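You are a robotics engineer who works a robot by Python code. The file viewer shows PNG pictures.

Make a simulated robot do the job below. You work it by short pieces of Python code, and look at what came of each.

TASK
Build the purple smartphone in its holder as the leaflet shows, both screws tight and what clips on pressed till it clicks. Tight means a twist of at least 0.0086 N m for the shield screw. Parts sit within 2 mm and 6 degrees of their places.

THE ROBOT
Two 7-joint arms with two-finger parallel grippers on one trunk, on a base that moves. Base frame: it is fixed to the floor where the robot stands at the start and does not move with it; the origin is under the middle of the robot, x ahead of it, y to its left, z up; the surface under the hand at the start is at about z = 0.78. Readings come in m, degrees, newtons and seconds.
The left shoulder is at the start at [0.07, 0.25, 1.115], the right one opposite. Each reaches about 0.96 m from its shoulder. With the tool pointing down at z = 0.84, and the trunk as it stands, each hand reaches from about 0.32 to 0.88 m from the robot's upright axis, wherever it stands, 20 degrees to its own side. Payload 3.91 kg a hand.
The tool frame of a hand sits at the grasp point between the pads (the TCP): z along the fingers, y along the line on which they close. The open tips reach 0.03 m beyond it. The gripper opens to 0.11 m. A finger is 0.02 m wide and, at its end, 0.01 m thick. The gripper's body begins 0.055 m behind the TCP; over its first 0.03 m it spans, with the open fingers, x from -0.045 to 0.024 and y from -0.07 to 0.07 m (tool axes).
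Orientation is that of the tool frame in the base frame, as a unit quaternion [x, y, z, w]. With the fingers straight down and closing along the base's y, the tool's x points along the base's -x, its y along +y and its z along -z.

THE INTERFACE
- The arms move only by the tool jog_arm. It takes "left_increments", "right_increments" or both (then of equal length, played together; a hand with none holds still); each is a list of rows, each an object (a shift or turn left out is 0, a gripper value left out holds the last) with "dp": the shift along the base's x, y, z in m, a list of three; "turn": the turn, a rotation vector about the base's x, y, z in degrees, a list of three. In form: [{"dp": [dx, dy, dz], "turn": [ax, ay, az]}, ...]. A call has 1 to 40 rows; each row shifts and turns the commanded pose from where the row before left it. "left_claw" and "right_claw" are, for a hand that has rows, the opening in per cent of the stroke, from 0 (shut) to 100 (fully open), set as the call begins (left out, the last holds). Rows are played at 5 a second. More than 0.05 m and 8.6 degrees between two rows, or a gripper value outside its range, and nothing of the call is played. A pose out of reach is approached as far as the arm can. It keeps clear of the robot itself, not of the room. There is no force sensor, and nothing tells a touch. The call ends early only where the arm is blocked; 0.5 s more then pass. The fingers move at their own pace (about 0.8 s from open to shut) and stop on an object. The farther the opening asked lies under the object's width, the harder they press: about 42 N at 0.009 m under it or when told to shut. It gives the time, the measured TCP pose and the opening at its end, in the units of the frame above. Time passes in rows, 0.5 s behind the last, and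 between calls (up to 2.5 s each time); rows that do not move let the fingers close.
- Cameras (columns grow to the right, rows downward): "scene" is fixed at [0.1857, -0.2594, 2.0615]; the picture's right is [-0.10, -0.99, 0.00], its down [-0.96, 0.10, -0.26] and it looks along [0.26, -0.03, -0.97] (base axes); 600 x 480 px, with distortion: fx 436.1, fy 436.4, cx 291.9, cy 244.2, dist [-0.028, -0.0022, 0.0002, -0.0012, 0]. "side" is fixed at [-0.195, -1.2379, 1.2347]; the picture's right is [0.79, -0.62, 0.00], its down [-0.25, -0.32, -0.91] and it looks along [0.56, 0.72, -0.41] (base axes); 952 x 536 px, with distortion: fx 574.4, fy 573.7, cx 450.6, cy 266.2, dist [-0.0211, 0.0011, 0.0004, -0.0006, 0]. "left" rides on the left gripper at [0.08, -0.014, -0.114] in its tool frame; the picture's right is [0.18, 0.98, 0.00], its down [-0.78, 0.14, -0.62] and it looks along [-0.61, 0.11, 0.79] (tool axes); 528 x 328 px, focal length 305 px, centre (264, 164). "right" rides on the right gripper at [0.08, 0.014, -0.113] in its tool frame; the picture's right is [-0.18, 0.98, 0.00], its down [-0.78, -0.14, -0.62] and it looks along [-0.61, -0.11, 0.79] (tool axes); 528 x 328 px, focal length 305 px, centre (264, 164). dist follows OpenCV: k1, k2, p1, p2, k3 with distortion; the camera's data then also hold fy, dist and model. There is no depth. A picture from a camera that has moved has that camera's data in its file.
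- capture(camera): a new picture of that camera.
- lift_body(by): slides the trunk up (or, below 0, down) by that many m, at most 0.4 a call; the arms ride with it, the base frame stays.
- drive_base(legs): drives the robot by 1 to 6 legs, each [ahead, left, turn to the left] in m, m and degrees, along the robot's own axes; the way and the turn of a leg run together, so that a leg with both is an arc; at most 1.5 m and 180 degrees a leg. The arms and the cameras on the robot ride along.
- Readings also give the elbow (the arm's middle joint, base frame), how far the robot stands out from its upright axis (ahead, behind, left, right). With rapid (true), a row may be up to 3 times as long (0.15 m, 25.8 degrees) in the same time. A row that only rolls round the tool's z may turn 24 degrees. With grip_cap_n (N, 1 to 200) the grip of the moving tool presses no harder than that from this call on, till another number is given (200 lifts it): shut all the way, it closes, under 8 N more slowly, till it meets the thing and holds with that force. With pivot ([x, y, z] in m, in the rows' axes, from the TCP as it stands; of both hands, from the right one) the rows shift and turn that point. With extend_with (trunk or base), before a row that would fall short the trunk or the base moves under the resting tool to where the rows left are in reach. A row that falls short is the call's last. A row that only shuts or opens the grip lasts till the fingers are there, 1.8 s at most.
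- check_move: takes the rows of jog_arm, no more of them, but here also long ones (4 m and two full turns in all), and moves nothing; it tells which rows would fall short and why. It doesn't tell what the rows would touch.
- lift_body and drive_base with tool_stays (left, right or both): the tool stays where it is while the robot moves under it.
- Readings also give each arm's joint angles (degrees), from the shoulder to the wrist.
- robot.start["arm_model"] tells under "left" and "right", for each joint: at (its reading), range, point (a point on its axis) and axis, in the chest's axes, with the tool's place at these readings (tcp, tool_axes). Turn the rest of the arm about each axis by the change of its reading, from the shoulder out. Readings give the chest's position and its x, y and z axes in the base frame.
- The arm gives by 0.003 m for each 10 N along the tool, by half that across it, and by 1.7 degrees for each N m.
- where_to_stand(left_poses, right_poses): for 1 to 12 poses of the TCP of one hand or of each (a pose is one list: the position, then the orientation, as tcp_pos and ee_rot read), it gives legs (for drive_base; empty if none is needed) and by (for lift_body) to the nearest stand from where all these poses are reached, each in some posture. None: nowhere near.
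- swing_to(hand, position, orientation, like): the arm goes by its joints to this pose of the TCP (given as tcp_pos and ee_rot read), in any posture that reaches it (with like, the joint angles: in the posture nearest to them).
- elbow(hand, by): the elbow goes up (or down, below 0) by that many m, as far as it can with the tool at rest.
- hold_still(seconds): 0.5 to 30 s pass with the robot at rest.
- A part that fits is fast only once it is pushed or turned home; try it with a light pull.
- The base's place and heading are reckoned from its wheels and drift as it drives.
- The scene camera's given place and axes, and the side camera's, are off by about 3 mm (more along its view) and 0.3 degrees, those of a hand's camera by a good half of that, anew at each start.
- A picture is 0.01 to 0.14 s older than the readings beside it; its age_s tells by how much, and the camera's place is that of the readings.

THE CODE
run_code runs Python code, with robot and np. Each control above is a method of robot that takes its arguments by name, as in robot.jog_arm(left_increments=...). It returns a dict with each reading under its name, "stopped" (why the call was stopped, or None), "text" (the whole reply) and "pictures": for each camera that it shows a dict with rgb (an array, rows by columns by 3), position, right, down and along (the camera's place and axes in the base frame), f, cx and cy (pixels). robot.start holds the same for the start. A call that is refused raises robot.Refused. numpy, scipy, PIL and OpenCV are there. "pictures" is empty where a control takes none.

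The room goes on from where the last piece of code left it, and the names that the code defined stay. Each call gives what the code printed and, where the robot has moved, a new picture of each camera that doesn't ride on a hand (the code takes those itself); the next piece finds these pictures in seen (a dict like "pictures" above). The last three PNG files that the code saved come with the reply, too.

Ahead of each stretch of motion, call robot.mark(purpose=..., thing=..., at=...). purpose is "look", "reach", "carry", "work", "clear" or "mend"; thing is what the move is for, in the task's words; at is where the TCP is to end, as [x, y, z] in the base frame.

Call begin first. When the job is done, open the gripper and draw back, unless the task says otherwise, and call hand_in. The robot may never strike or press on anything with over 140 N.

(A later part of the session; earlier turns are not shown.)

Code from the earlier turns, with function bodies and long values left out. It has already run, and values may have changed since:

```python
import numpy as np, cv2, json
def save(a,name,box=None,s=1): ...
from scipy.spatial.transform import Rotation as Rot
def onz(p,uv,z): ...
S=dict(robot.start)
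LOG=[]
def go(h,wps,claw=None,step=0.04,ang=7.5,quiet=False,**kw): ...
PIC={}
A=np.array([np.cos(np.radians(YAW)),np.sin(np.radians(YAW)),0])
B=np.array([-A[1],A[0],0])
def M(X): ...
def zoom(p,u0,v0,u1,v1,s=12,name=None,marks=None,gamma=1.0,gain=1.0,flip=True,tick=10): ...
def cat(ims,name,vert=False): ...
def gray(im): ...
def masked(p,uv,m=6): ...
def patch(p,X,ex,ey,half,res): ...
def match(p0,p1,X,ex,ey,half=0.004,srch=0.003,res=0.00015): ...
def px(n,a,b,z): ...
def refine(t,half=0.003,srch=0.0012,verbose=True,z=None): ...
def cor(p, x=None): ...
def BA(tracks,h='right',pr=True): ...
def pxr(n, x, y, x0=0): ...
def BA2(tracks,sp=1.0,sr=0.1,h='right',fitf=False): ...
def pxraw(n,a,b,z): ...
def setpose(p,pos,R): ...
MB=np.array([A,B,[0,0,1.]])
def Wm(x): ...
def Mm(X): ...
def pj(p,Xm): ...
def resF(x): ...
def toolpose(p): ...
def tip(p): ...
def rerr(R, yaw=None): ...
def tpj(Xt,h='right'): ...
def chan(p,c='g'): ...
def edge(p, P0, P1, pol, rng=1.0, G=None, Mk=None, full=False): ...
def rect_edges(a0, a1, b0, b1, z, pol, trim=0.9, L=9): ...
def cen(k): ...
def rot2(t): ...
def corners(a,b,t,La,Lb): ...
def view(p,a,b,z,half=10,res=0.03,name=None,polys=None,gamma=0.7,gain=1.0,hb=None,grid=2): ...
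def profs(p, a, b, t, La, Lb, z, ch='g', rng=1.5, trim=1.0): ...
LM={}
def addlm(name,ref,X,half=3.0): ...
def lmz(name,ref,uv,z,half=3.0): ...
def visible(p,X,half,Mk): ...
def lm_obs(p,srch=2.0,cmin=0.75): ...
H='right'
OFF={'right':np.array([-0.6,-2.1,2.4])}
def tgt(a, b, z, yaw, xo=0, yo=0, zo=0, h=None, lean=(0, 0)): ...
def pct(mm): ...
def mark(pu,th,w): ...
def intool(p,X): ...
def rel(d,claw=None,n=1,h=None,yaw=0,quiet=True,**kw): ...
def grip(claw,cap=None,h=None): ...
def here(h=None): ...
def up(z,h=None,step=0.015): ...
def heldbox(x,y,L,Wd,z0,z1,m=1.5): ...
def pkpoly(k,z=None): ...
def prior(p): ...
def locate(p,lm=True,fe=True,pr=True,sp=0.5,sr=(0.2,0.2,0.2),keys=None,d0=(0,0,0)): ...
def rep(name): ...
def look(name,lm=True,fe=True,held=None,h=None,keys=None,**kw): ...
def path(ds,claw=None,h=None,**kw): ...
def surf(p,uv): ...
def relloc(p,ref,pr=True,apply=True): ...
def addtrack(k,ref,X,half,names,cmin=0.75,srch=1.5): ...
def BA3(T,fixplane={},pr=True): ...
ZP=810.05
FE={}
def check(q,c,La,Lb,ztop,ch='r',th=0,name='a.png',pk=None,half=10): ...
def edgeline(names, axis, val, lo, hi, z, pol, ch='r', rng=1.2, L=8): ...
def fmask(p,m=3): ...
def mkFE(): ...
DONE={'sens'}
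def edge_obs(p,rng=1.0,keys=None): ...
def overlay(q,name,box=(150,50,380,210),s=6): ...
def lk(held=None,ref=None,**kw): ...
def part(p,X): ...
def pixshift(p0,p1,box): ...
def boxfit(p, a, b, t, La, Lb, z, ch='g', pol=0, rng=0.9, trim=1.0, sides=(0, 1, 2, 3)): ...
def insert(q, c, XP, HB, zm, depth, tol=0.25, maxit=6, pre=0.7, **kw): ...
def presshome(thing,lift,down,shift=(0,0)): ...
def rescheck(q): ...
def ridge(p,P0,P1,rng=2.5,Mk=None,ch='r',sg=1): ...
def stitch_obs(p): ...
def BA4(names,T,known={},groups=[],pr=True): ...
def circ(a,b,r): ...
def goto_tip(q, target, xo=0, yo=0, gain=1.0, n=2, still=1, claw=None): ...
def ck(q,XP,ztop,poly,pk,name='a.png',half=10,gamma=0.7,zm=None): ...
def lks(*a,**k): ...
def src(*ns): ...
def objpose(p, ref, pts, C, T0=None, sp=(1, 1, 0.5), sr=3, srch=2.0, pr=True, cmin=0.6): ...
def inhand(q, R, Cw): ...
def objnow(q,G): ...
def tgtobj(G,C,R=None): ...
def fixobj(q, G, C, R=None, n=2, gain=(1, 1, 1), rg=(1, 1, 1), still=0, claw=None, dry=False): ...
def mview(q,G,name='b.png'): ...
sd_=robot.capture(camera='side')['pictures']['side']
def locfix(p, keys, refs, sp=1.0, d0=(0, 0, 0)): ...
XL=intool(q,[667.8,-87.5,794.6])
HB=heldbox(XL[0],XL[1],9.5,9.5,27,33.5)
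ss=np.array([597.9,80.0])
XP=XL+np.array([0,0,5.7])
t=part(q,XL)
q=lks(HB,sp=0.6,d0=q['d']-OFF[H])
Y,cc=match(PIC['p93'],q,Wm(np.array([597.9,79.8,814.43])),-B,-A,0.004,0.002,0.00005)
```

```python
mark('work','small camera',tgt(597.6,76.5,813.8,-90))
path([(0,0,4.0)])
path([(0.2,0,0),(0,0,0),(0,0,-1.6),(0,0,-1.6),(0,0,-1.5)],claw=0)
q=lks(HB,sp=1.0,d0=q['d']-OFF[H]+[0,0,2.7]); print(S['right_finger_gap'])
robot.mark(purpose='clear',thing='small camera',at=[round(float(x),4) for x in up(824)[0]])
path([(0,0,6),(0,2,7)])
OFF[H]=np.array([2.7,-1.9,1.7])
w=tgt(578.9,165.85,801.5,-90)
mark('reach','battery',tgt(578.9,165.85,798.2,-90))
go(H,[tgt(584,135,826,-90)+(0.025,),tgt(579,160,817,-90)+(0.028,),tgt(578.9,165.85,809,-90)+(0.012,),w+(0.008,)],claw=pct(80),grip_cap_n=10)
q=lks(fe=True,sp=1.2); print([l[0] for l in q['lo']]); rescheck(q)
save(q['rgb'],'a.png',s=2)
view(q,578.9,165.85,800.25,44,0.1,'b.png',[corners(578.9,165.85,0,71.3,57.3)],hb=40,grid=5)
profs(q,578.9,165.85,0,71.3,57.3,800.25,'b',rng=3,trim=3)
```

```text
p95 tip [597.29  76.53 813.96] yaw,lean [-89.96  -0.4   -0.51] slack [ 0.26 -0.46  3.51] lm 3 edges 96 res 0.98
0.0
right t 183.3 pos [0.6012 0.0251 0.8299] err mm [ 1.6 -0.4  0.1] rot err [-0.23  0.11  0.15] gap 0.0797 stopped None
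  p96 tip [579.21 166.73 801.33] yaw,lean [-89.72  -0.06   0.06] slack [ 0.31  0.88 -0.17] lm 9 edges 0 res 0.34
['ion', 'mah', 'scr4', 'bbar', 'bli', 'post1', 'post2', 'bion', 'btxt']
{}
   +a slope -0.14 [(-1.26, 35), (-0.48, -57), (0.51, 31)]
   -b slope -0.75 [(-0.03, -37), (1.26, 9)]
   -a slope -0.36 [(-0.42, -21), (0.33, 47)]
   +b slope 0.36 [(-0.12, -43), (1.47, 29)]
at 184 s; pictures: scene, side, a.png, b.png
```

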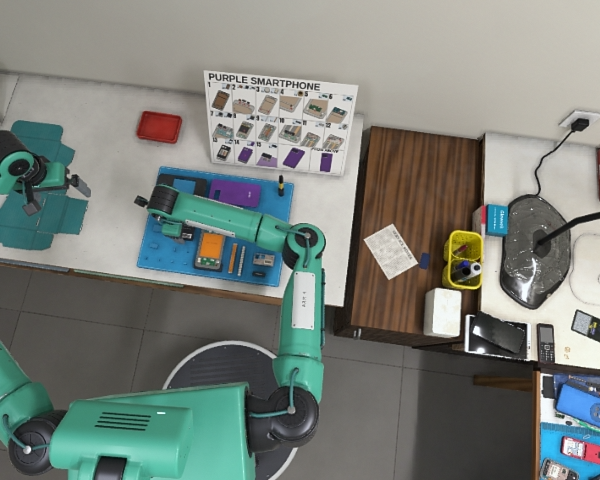

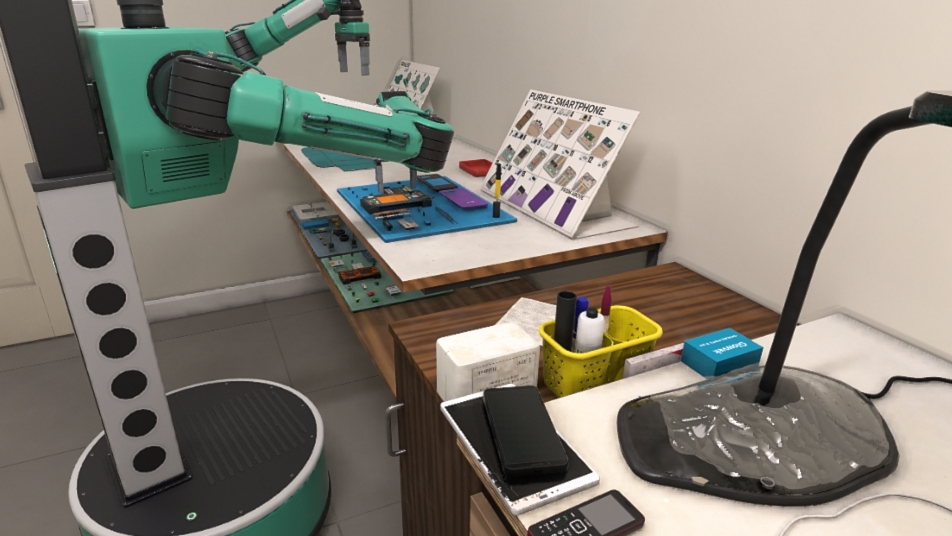

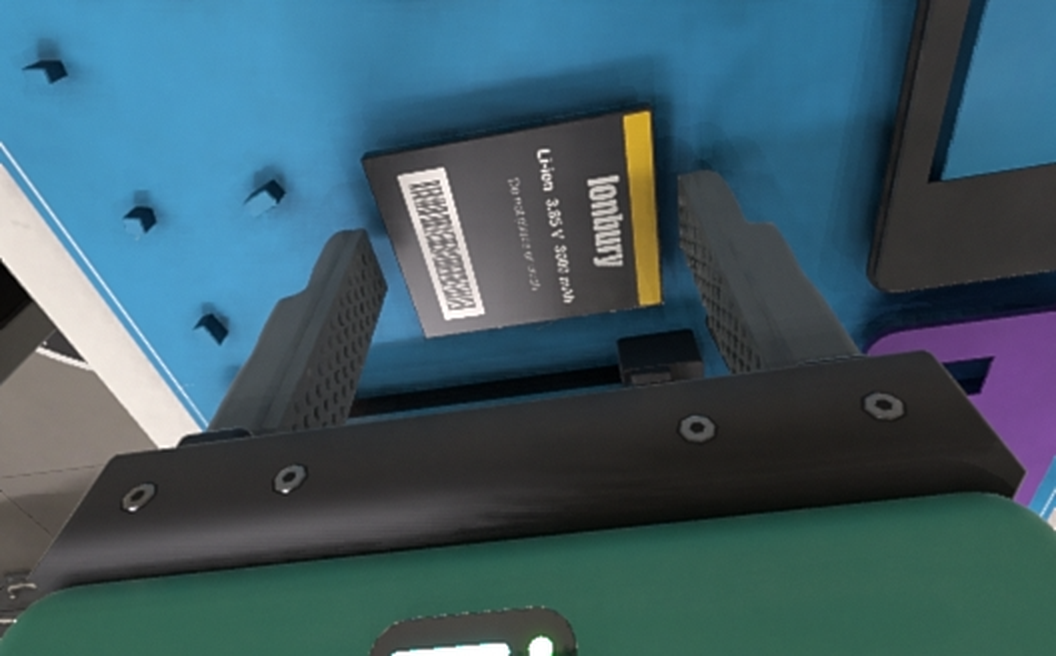

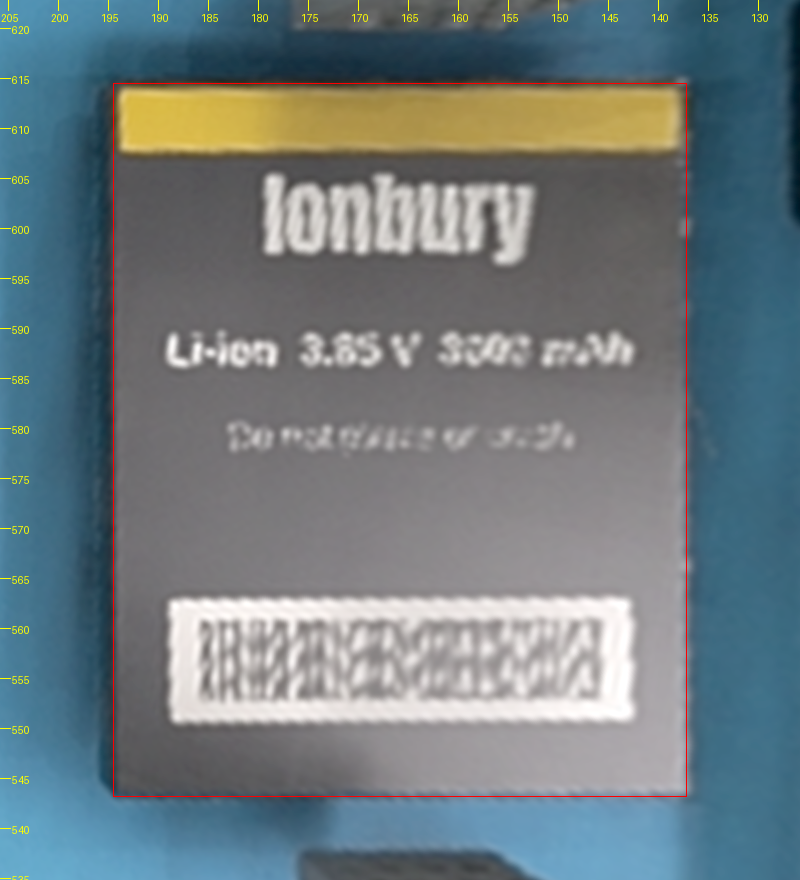

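```python
boxfit(q,578.95,165.8,0,71.6,57.3,800.25,'b',pol=1,rng=0.8,trim=3,sides=(0,2))
OFF[H]=q['d'].copy()
goto_tip(q,[578.95,165.8,798.1],n=2,still=0,claw=pct(76))
q=lks(fe=False,sp=0.6); pre=q; e=np.array([578.95,165.8,798.1])-tip(q); print(e)
if np.abs(e[:2]).max()<1.2 and abs(e[2])<0.5:
    grip(0,10)
    for k in['ion','mah','bbar','bli','bion','btxt']: LM.pop(k)
    HB=heldbox(0,0,57.3,71.6,27.5,32.5); pre['held']=HB
    q=lks(HB,fe=False,sp=0.5,d0=q['d']-OFF[H]); relloc(q,pre)
    CB=np.array([578.95,165.8,800.25])
    BP=[((608.5,193,800.25),2.5),((613,192.5,800.25),2.2),((608.5,139,800.25),2.5),((601,176,800.25),4.5),((601,165,800.25),4.5),((600,155,800.25),4.5),((587.5,185,800.25),4),((587.5,171,800.25),4),((587.5,157,800.25),4),((587.5,146,800.25),4),((562,188,800.25),2.5),((551.5,188,800.25),2.5),((562,143.5,800.25),2.5),((551.5,143.5,800.25),2.5),((579,179,800.25),4)]
    Rb,tb=objpose(q,pre,BP,CB)
    view(q,*CB,44,0.1,'b.png',[corners(*CB[:2],0,71.6,57.3)],hb=40,grid=5)
```

```text
+a off 0.37 turn -0.0 n 17 sd 0.14
   -a off 0.23 turn -0.2 n 17 sd 0.07
  p97 tip [578.87 165.97 797.7 ] yaw,lean [-89.83  -0.15  -0.4 ] slack [-0.08  0.17 -0.4 ] lm 8 edges 0 res 0.21
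[ 0.0821 -0.1665  0.396 ]
 gap 0.0709 t 185.7
  p98 tip [578.97 164.98 797.89] yaw,lean [-90.13  -0.18  -0.64] slack [ 0.02 -0.82 -0.21] lm 2 edges 0 res 0.76
 rel: n 28 med 0.46 tip [578.54 165.51 797.61] lean [-89.84  -0.23  -0.6 ] moved [-0.32 -0.46 -0.1 ] slack [-0.32 -0.46 -0.1 ]
 obj n 15 centre [578.52 165.6  800.38] rot(a,b,z) [-0.16  0.2   0.06] sd [0.02 0.07 0.13 0.15 0.18 0.07] res 0.18
at 186 s; pictures: scene, side, b.png
```

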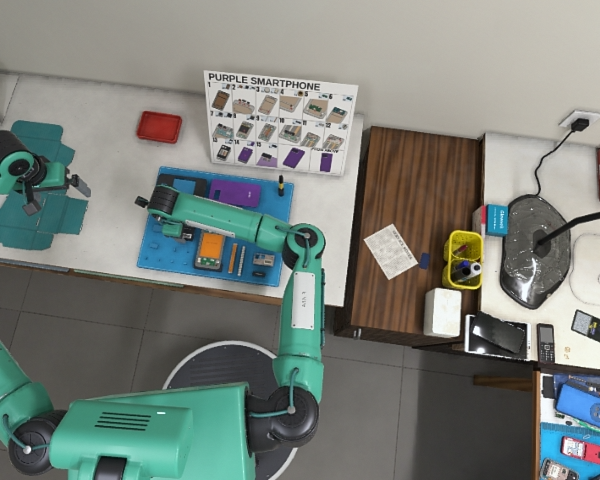

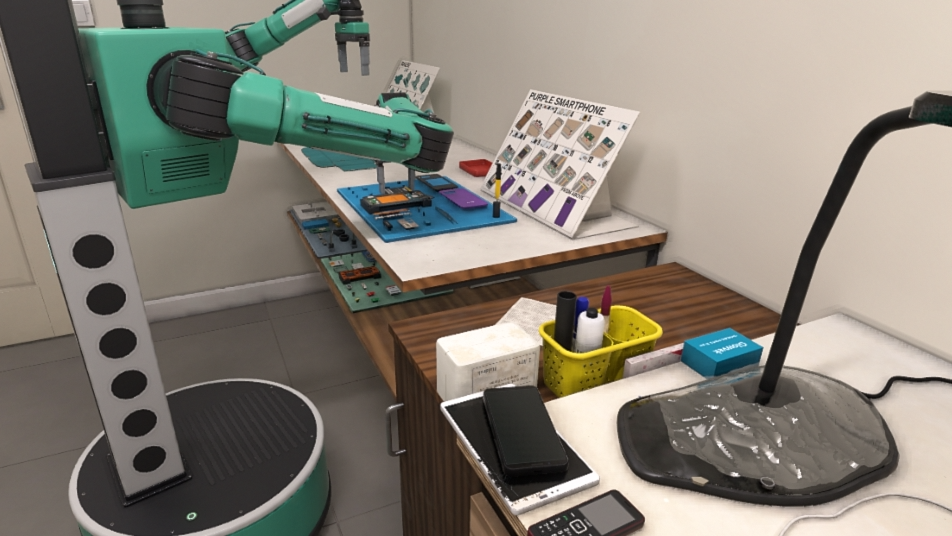

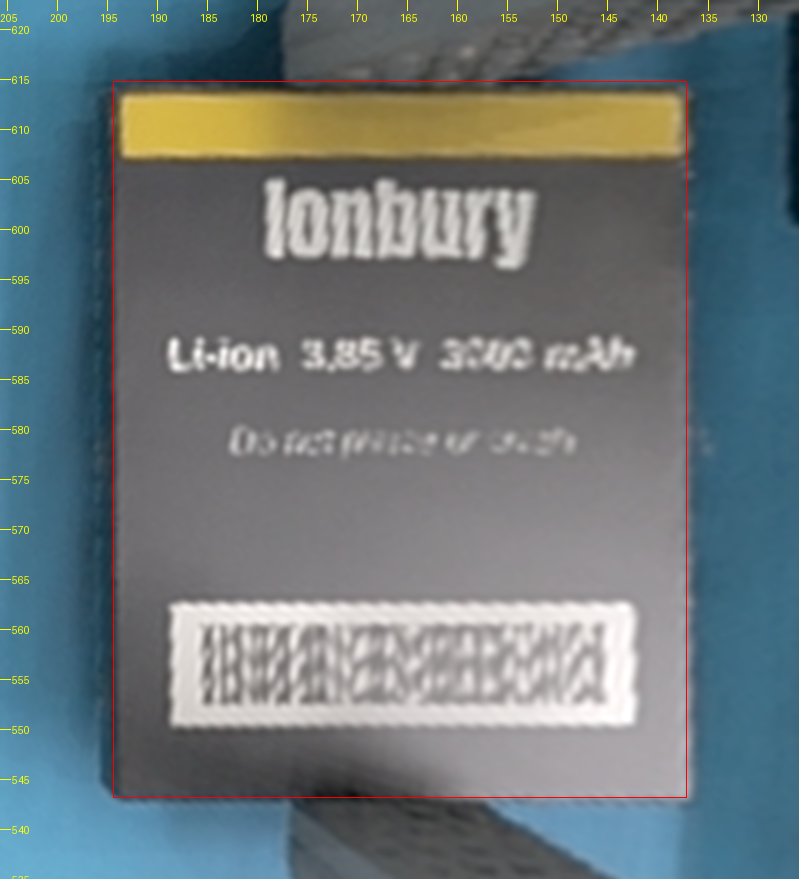

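```python
G=inhand(q,Rb,CB+tb); print(G[1]); bpre=pre
cb=cen('bat'); RD=Rot.from_rotvec([0,0,0.1],degrees=True)
OFF[H]=np.array([3.0,-2.4,1.9])
mark('carry','battery',tgtobj(G,[*cb,812.5],RD))
go(H,[up(806,step=0.009),tgtobj(G,[568,152,823],RD)+(0.025,),tgtobj(G,[540,92,826],RD)+(0.035,),tgtobj(G,[*cb,821],RD)+(0.018,),tgtobj(G,[*cb,816.5],RD)+(0.006,)])
q=lks(HB,sp=1.0); rescheck(q)
Rn,Cn=objnow(q,G); print(Cn.round(2),Rn.as_rotvec(degrees=True).round(2))
R2,t2=objpose(q,bpre,BP,CB,(Rn,Cn-CB),sp=(0.5,0.5,0.3),sr=1.5)
overlay(q,'a.png',(110,10,440,200),4)
def bview(q,G):
    Rn,Cn=objnow(q,G)
    cat([view(q,*Cn,42,0.11,polys=[corners(*Cn[:2],0,71.3,57.3)],hb=38,grid=5),view(q,*cb,ZP,42,0.11,polys=[pkpoly('bat')[:,:2]],hb=38,grid=5)],'b.png')
bview(q,G)
```

```text
[ 0.0653 -0.0378 27.2287]
right t 187.8 pos [ 0.5382 -0.052   0.8429] err mm [ 1.5 -0.9  1.1] rot err [ 0.13  0.22 -0.2 ] gap 0.0712 stopped None
  p99 tip [536.18  76.79 812.91] yaw,lean [-89.92  -0.05  -1.06] slack [-0.23  1.02 -0.82] lm 3 edges 54 res 0.32
{('rim', (1, 0)): (0.01, 10), ('rim', (0, -1)): (-0.0, 15), ('rim', (-1, 0)): (0.02, 6), ('rim', (0, 1)): (-0.01, 23)}
[536.14  76.9  815.68] [-0.62  0.02 -0.01]
 obj n 14 centre [536.13  76.91 815.67] rot(a,b,z) [-0.63 -0.03 -0.05] sd [0.03 0.08 0.14 0.18 0.22 0.08] res 0.35
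at 188 s; pictures: scene, side, a.png, b.png
```

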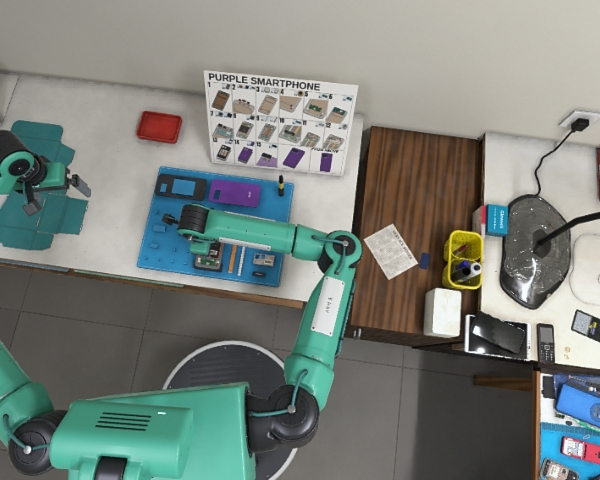

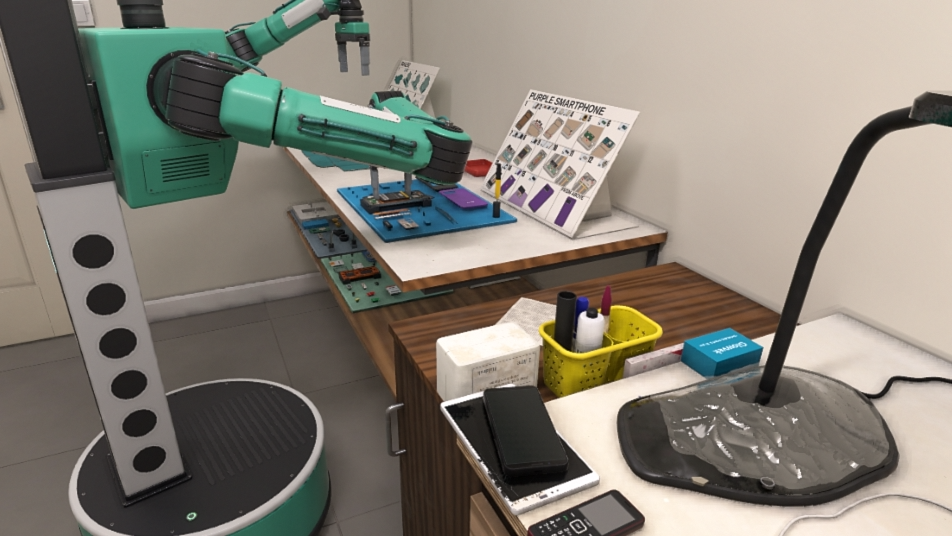

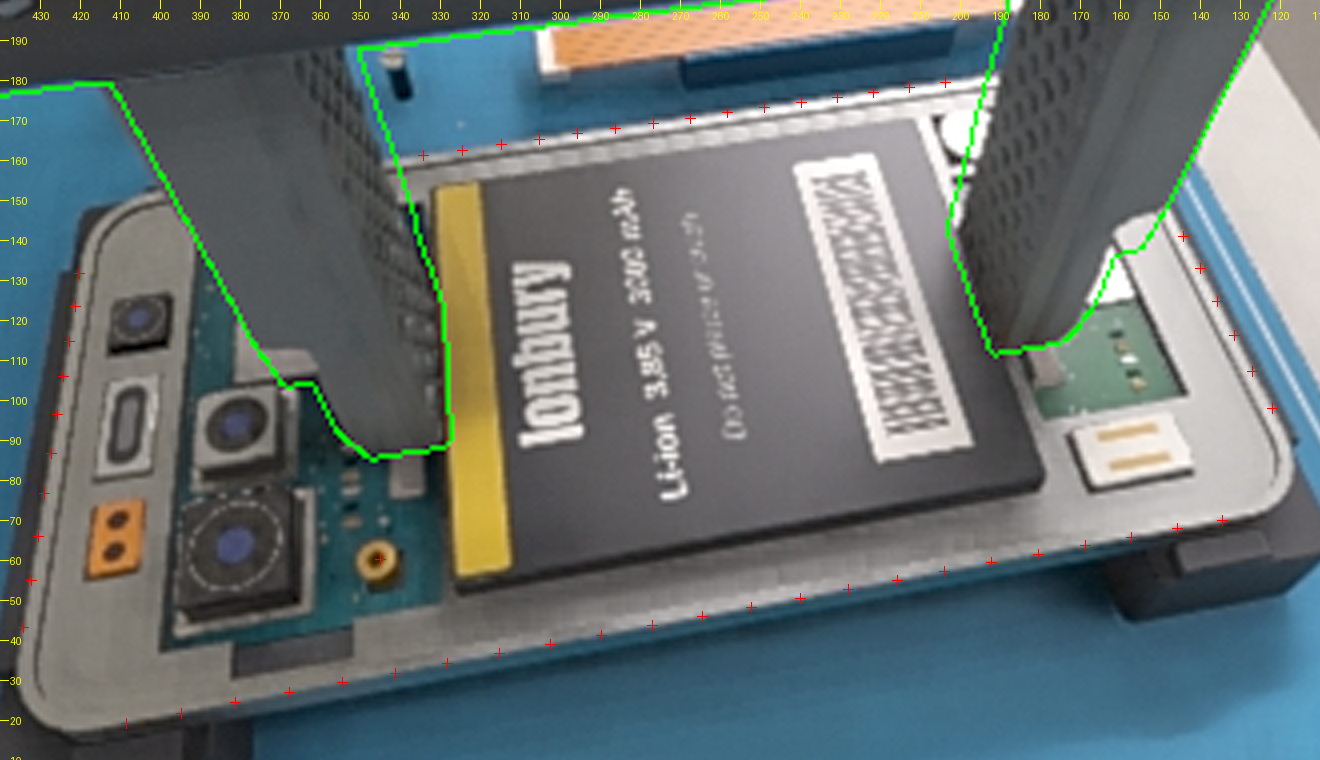

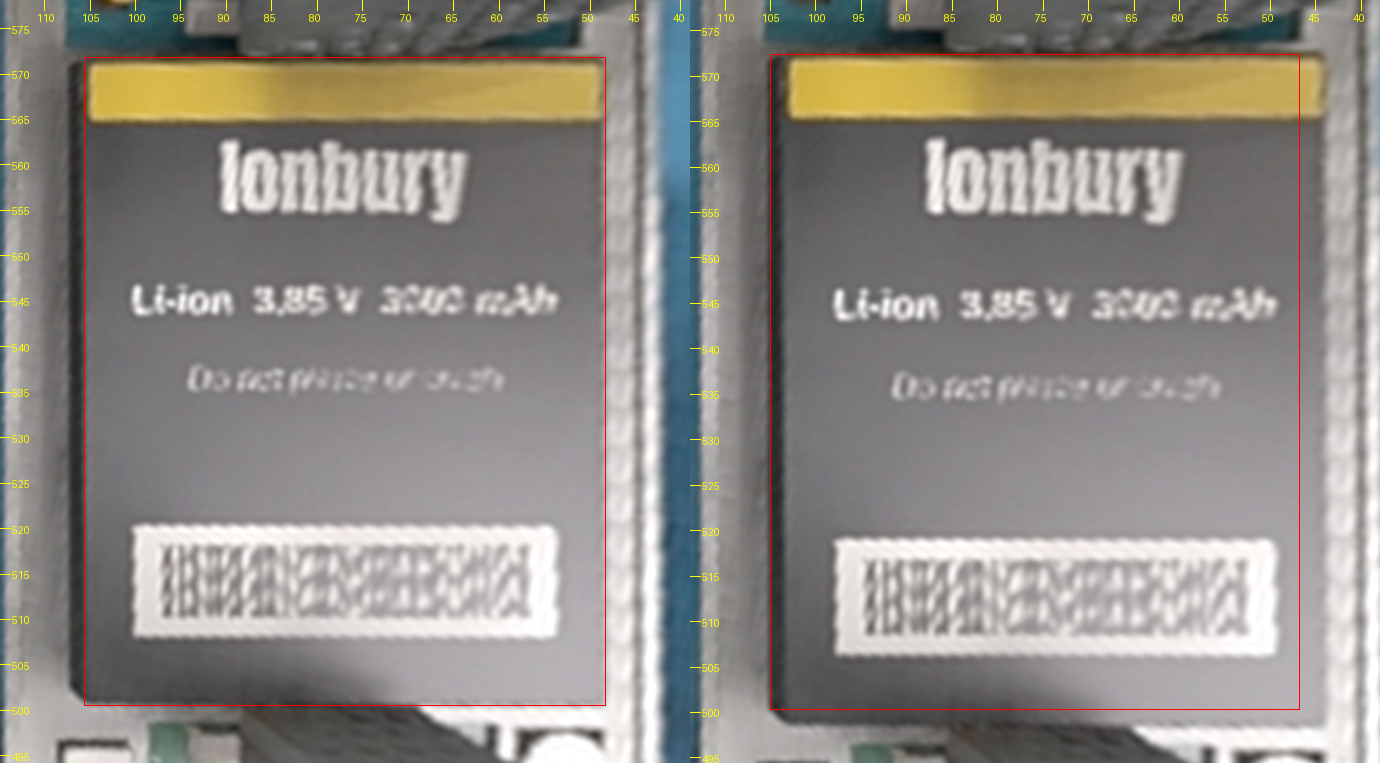

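```python
import copy
def clone(p):
    c=dict(p); c['position']=np.array(p['position']); return c
FE0=dict(FE); D0=set(DONE)
for n in ['p57','p63','p66','p70','p90','p95','p81','p85','p49','p41']:
    p=PIC[n]; c1=clone(p); d0=p['d']-p['off']
    locate(c1,pr=False,lm=False,keys=['rim'],d0=d0,sp=0.7)
    X=np.array([[536,76,812.]]); uv=pj(p,X[0])
    print(n,'rim-only minus full: tip',(tip(c1)-tip(p)).round(2),'lean',(rerr(toolpose(c1)[1])-rerr(toolpose(p)[1])).round(2),'pt',(Mm(onz(c1,pj(p,np.r_[tip(p)[:2],811]),0.811))-np.r_[tip(p)[:2],811]).round(2))
```

```text
p57 rim-only minus full: tip [-0.24 -0.33 -0.85] lean [ 0.18  0.33 -0.33] pt [-0.14  0.16  0.  ]
p63 rim-only minus full: tip [0.22 0.23 0.43] lean [0.26 0.43 0.57] pt [ 0.17 -0.    0.  ]
p66 rim-only minus full: tip [0.2  0.33 0.47] lean [0.33 0.46 0.75] pt [0.07 0.05 0.  ]
p70 rim-only minus full: tip [-0.05  0.09  0.19] lean [-0.01  0.11 -0.02] pt [-0.06 -0.01  0.  ]
p90 rim-only minus full: tip [-0.11  0.34  0.86] lean [0.08 0.36 0.18] pt [-0.17 -0.11  0.  ]
p95 rim-only minus full: tip [-0.08  0.3   0.63] lean [0.03 0.13 0.3 ] pt [-0.14 -0.03  0.  ]
p81 rim-only minus full: tip [-0.29  0.02  0.21] lean [-0.01  0.23  0.08] pt [-0.16 -0.    0.  ]
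p85 rim-only minus full: tip [-0.36  0.08  0.31] lean [-0.05  0.17  0.06] pt [-0.19  0.05  0.  ]
p49 rim-only minus full: tip [-0.05  0.1   0.  ] lean [-0.04  0.02 -0.05] pt [-0.05  0.1   0.  ]
p41 rim-only minus full: tip [-1.28  0.4   0.6 ] lean [0.22 0.42 0.58] pt [-1.35  0.05  0.  ]
at 188 s; pictures: none, as the robot has not moved
```

```python
OFF[H]=q['d'].copy()
fixobj(q,G,[cb[0],cb[1],814.8],RD,n=1,rg=(0.7,0,1),still=1)
q=lks(HB,sp=0.6,sr=(0.3,0.2,0.2))
Rn,Cn=objnow(q,G); print(Cn.round(2),Rn.as_rotvec(degrees=True).round(2))
bview(q,G)
```

```text
move [ 0.23 -1.05 -0.88] turn [ 0.44 -0.    0.11]
  p100 tip [536.21  75.48 811.95] yaw,lean [-89.89   0.    -1.05] slack [-0.2  -0.28 -0.08] lm 3 edges 54 res 0.42
[536.17  75.6  814.72] [-0.61 -0.04  0.01]
at 189 s; pictures: scene, side, b.png
```

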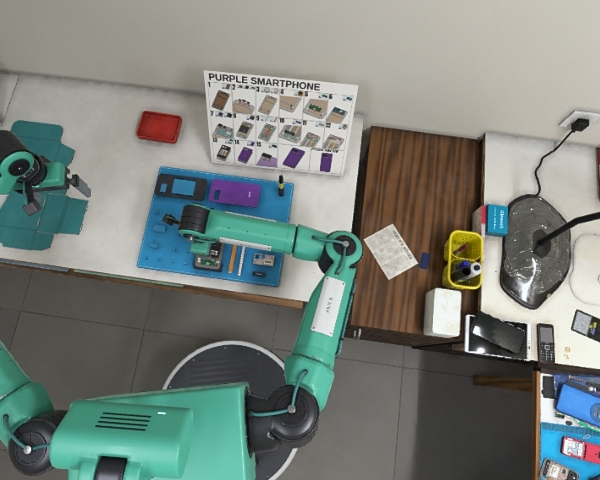

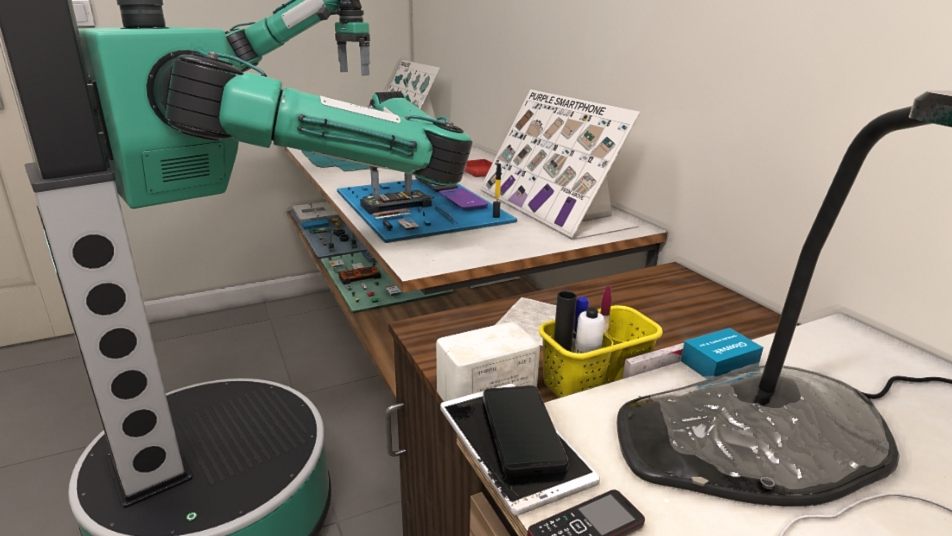

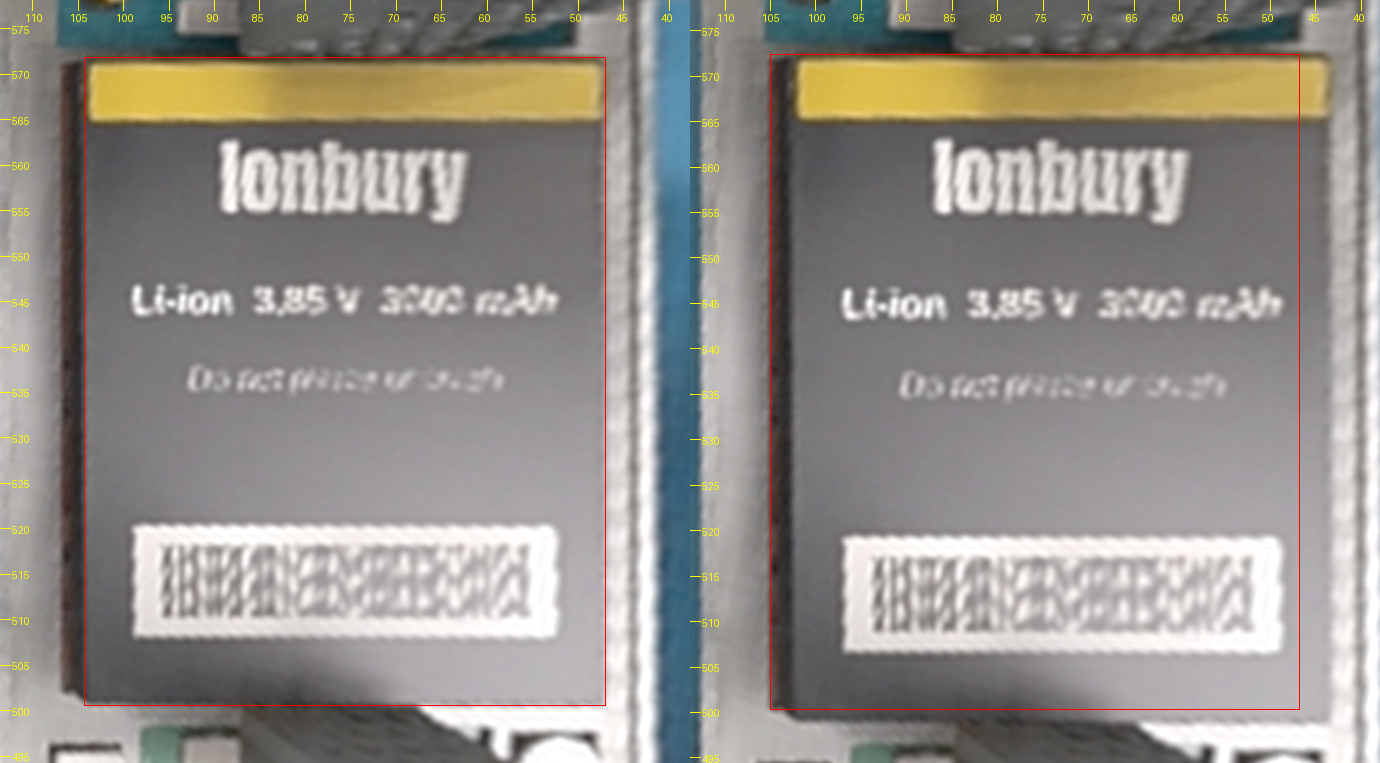

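```python
path([(0.2,0.25,-0.4),(0,0,-0.6),(0,0,-0.6)])
q=lks(HB,sp=0.6,sr=(0.3,0.2,0.2),d0=q['d']-OFF[H])
Rn,Cn=objnow(q,G); print(Cn.round(2),Rn.as_rotvec(degrees=True).round(2))
R2,t2=objpose(q,bpre,BP,CB,(Rn,Cn-CB),sp=(0.5,0.5,0.3),sr=1.5)
bview(q,G)
```

```text
p101 tip [536.56  75.73 811.13] yaw,lean [-89.93   0.17  -0.94] slack [-0.05 -0.27  0.7 ] lm 3 edges 54 res 0.43
[536.52  75.85 813.9 ] [-0.5  -0.2  -0.02]
 obj n 14 centre [536.5   75.87 813.93] rot(a,b,z) [-0.42 -0.26 -0.04] sd [0.02 0.07 0.13 0.18 0.23 0.08] res 0.34
at 191 s; pictures: scene, side, b.png
```

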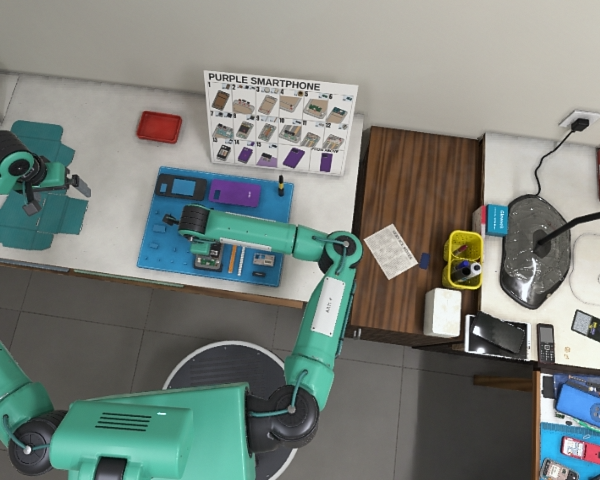

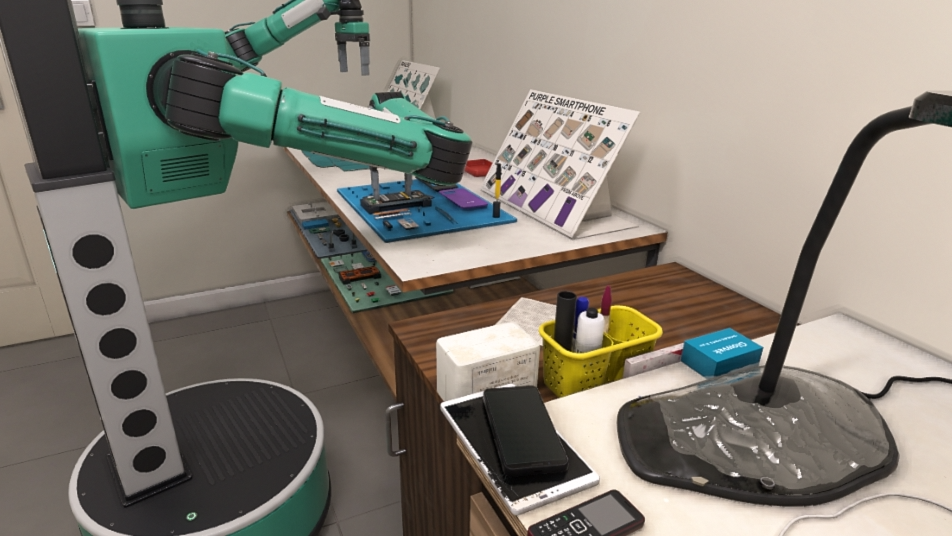

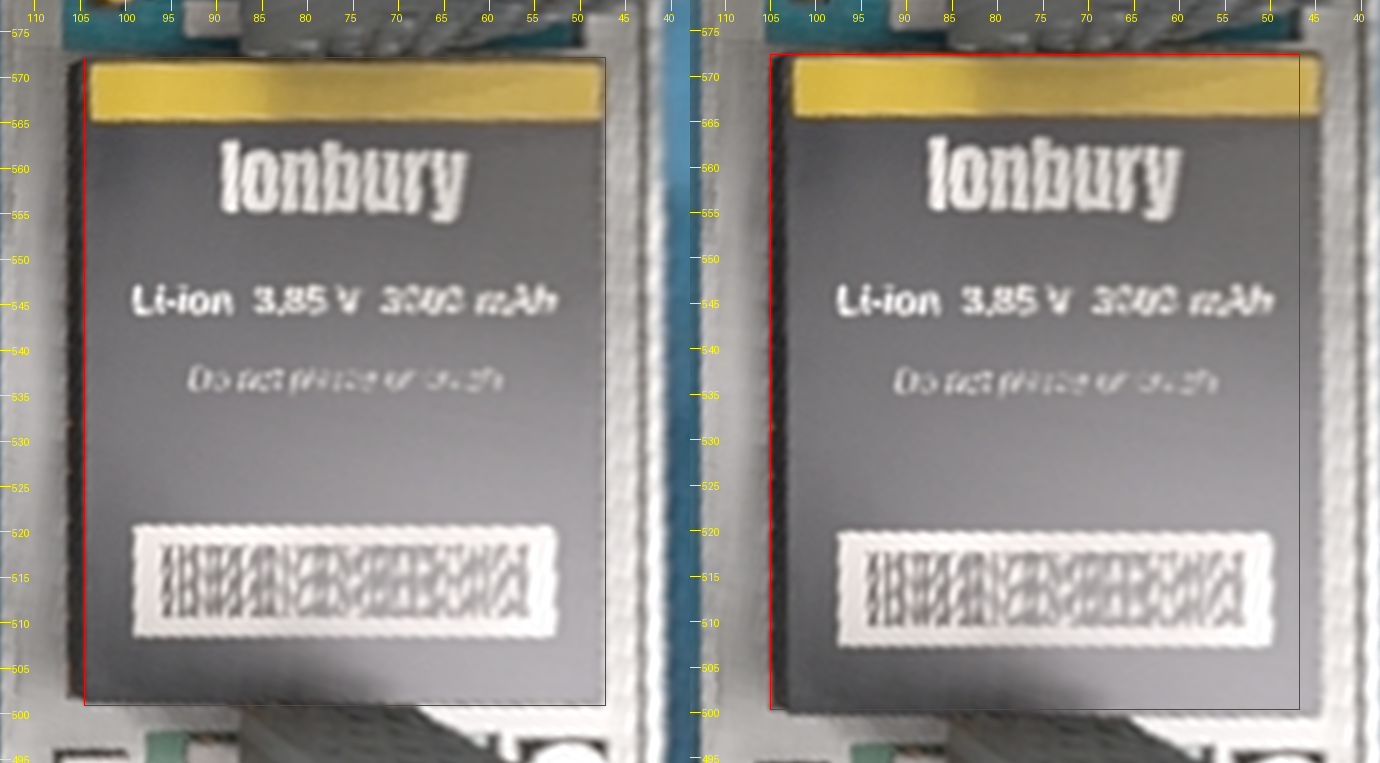

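```python
path([(-0.5,0,-0.2),(-0.3,0,-0.2)])
q=lks(HB,sp=0.6,sr=(0.3,0.2,0.2),d0=q['d']-OFF[H])
Rn,Cn=objnow(q,G); print(Cn.round(2),Rn.as_rotvec(degrees=True).round(2))
R2,t2=objpose(q,bpre,BP,CB,(Rn,Cn-CB),sp=(0.5,0.5,0.3),sr=1.5)
cat([zoom(PIC[n],170,40,340,100,7,gamma=0.6) for n in('p100','p101',q['name'])],'b.png',True)
```

```text
p102 tip [536.17  75.95 809.85] yaw,lean [-89.94  -0.07  -1.05] slack [ 0.37 -0.06 -0.18] lm 3 edges 54 res 0.31
[536.14  76.06 812.62] [-0.61  0.04 -0.03]
 obj n 14 centre [536.13  76.03 812.55] rot(a,b,z) [-0.68 -0.03 -0.06] sd [0.03 0.08 0.15 0.19 0.22 0.08] res 0.63
at 192 s; pictures: scene, side, b.png
```

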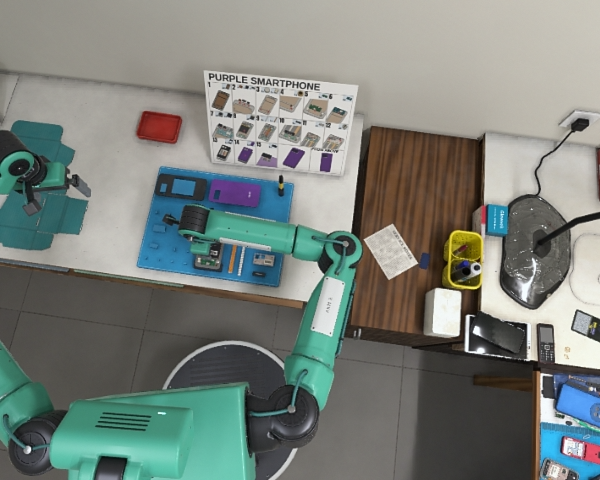

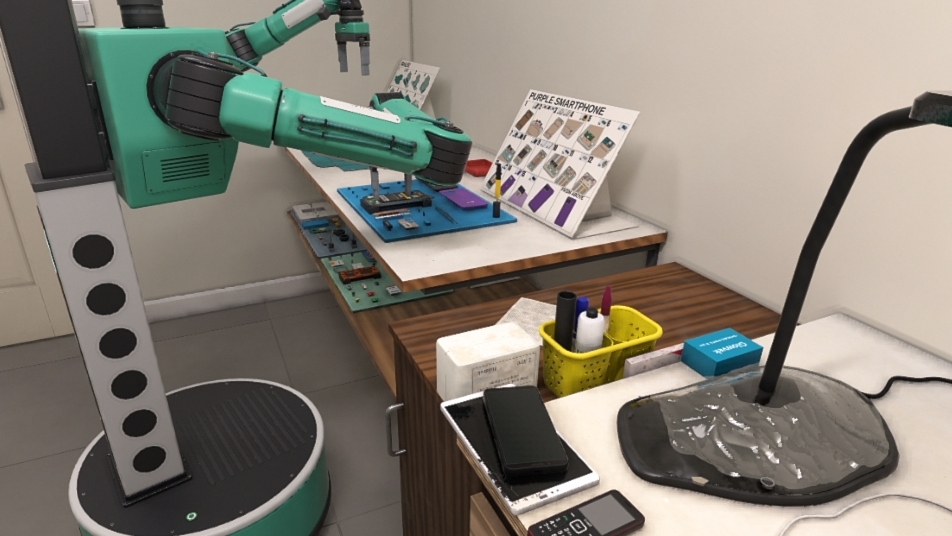

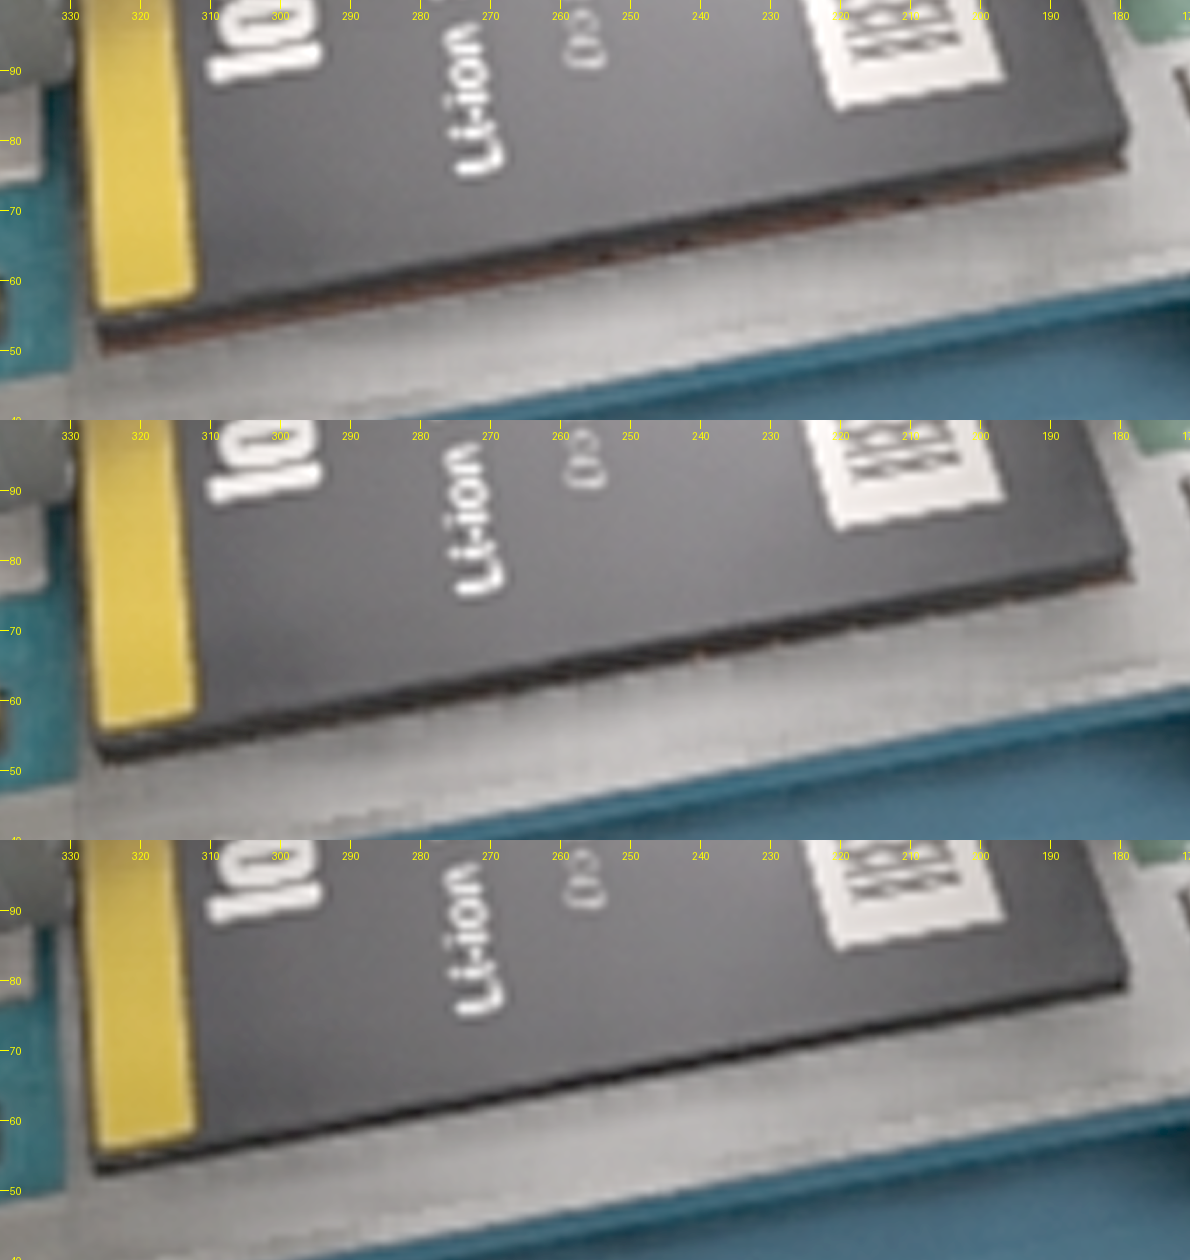

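```python
path([(0,0,0.3)],claw=pct(76))
q=lks(HB,sp=0.6,sr=(0.3,0.2,0.2),d0=q['d']-OFF[H]); qbat=q
R2,t2=objpose(q,bpre,BP,CB,(RD,np.array([536.3,75.9,811.9])-CB),sp=(0.5,0.5,1),sr=1.5)
print(S['right_finger_gap'])
view(q,544,76,811,82,0.14,'a.png',hb=45,grid=10)
for n,p in PIC.items():
    if 'cmd' in p and n[0]!='L':
        Mk=fmask(p,0); ok=[visible(p,X,3,Mk) for X in [(465,11,798.5),(551,11,798.5),(462,-16,798.5),(546,-16,798.5)]]
        if sum(ok)>=2: print(n,''.join('01'[int(o)] for o in ok),int(rerr(toolpose(p)[1])[0]),end='; ')
```

```text
p103 tip [535.93  76.28 809.99] yaw,lean [-89.87  -0.17  -0.6 ] slack [ 0.12  0.27 -0.34] lm 3 edges 53 res 0.37
 obj n 14 centre [535.98  76.06 811.33] rot(a,b,z) [-0.47 -0.3   0.02] sd [0.03 0.09 0.16 0.19 0.21 0.08] res 0.29
0.0753
Traceback (most recent call last):
  File "code147", line 8, in <module>
    Mk=fmask(p,0); ok=[visible(p,X,3,Mk) for X in [(465,11,798.5),(551,11,798.5),(462,-16,798.5),(546,-16,798.5)]]
  File "code42", line 6, in fmask
    pts=tpj([[x,s*(g/2+y),z] for x in(-10,10) for y,z in prof],p['hand'])
  File "code21", line 26, in tpj
    t,R=TC[h]; Xc=R.inv().apply(np.atleast_2d(Xt)/1000-t); return Xc[:,:2]/Xc[:,2:]*FOC+[264,164]
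        ~~^^^
KeyError: 'left'
at 193 s; pictures: scene, side, a.png
```

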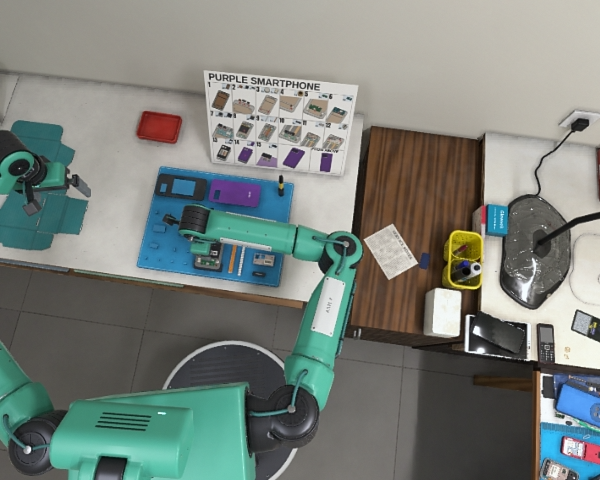

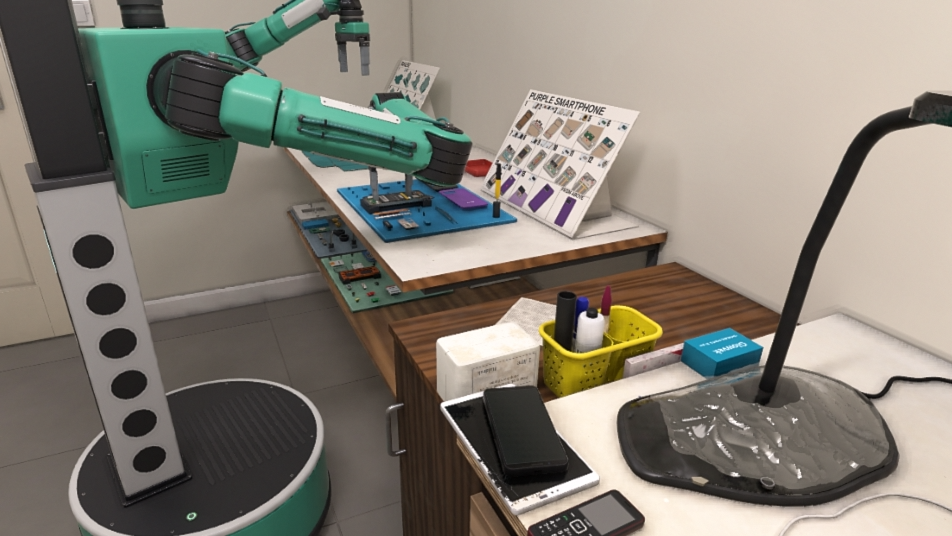

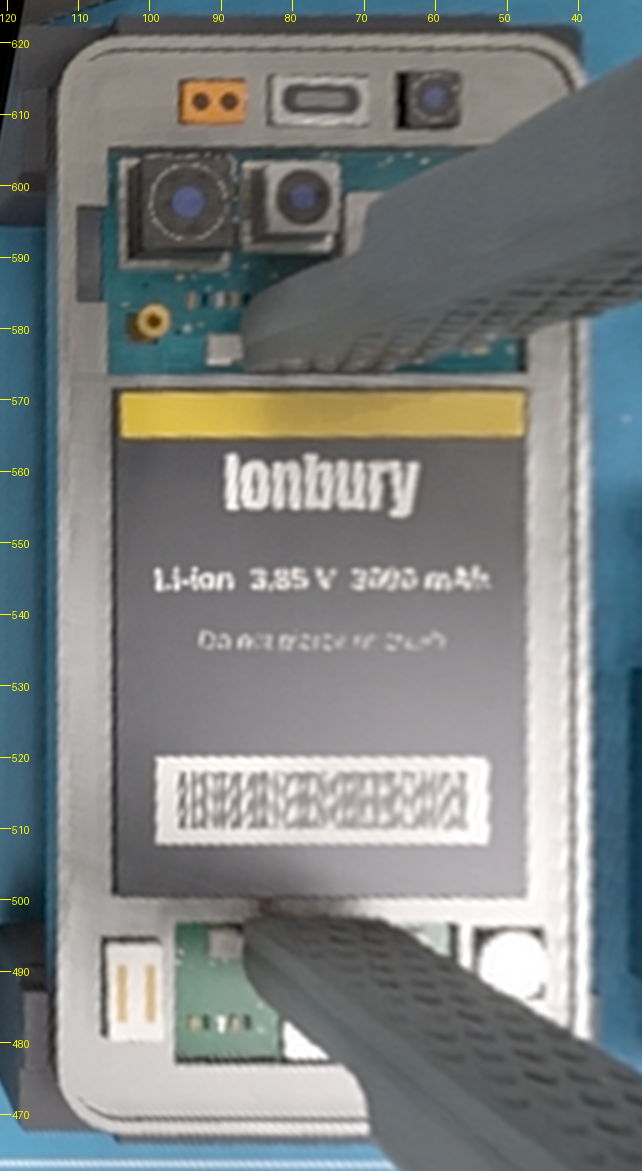

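```python
LM.pop('lcd',None); DONE.add('bat'); mkFE()
mark('work','battery',tgt(536.3,76,811.4,-90))
path([(0,0,4.2)])
path([(0.3,0,0),(0,0,0),(0,0,-1.8),(0,0,-2.0),(0,0,-1.8)],claw=pct(12))
q=lks(None,sp=1.0,sr=(0.3,0.2,0.2),d0=q['d']-OFF[H]+[0,0,2.7]); print(S['right_finger_gap']); qc=q
view(q,544,76,809.3,82,0.14,'a.png',hb=45,grid=10)
for n,p in PIC.items():
    if 'cmd' in p and n[0]!='L' and p['hand']=='right':
        Mk=fmask(p,0); ok=[visible(p,X,3,Mk) for X in [(465,11,798.5),(551,11,798.5),(462,-16,798.5),(546,-16,798.5)]]
        if sum(ok)>=2: print(n,''.join('01'[int(o)] for o in ok),int(rerr(toolpose(p)[1])[0]),end='; ')
```

```text
p104 tip [536.28  75.66 811.1 ] yaw,lean [-89.55   0.15  -0.77] slack [ 0.17 -0.35  2.17] lm 4 edges 54 res 0.46
0.0124
M3 1010 -87; s3 0101 179; s4 0101 179; s5 0101 179; s6 0101 179; s7 0101 -179; s8 0101 -179; s9 0101 179; s10 0101 -179; s11 0101 179; s12 0101 179; e3 0101 179; p1 0101 179; p2 0101 179; p3 0101 179; p4 0101 179; p5 0101 179; p6 0101 179; p7 0101 179; p8 0101 179; p9 0101 179; p10 0101 179; p11 0101 179; p12 1101 -100; p13 1101 -100; p24 0101 -89; p31 0101 -89; p43 0101 0; N4 0101 0; p44 0101 0; p45 0101 0; p46 0101 0; p47 0101 0; p48 1011 0; p49 1011 0; p50 1011 0; p51 1011 0; p52 1011 0; p63 1100 -90; p80 0101 0; p81 0101 0; p82 0101 0; p83 0101 0; p84 0101 0; p85 0101 0; p86 0101 0;
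at 199 s; pictures: scene, side, a.png
```

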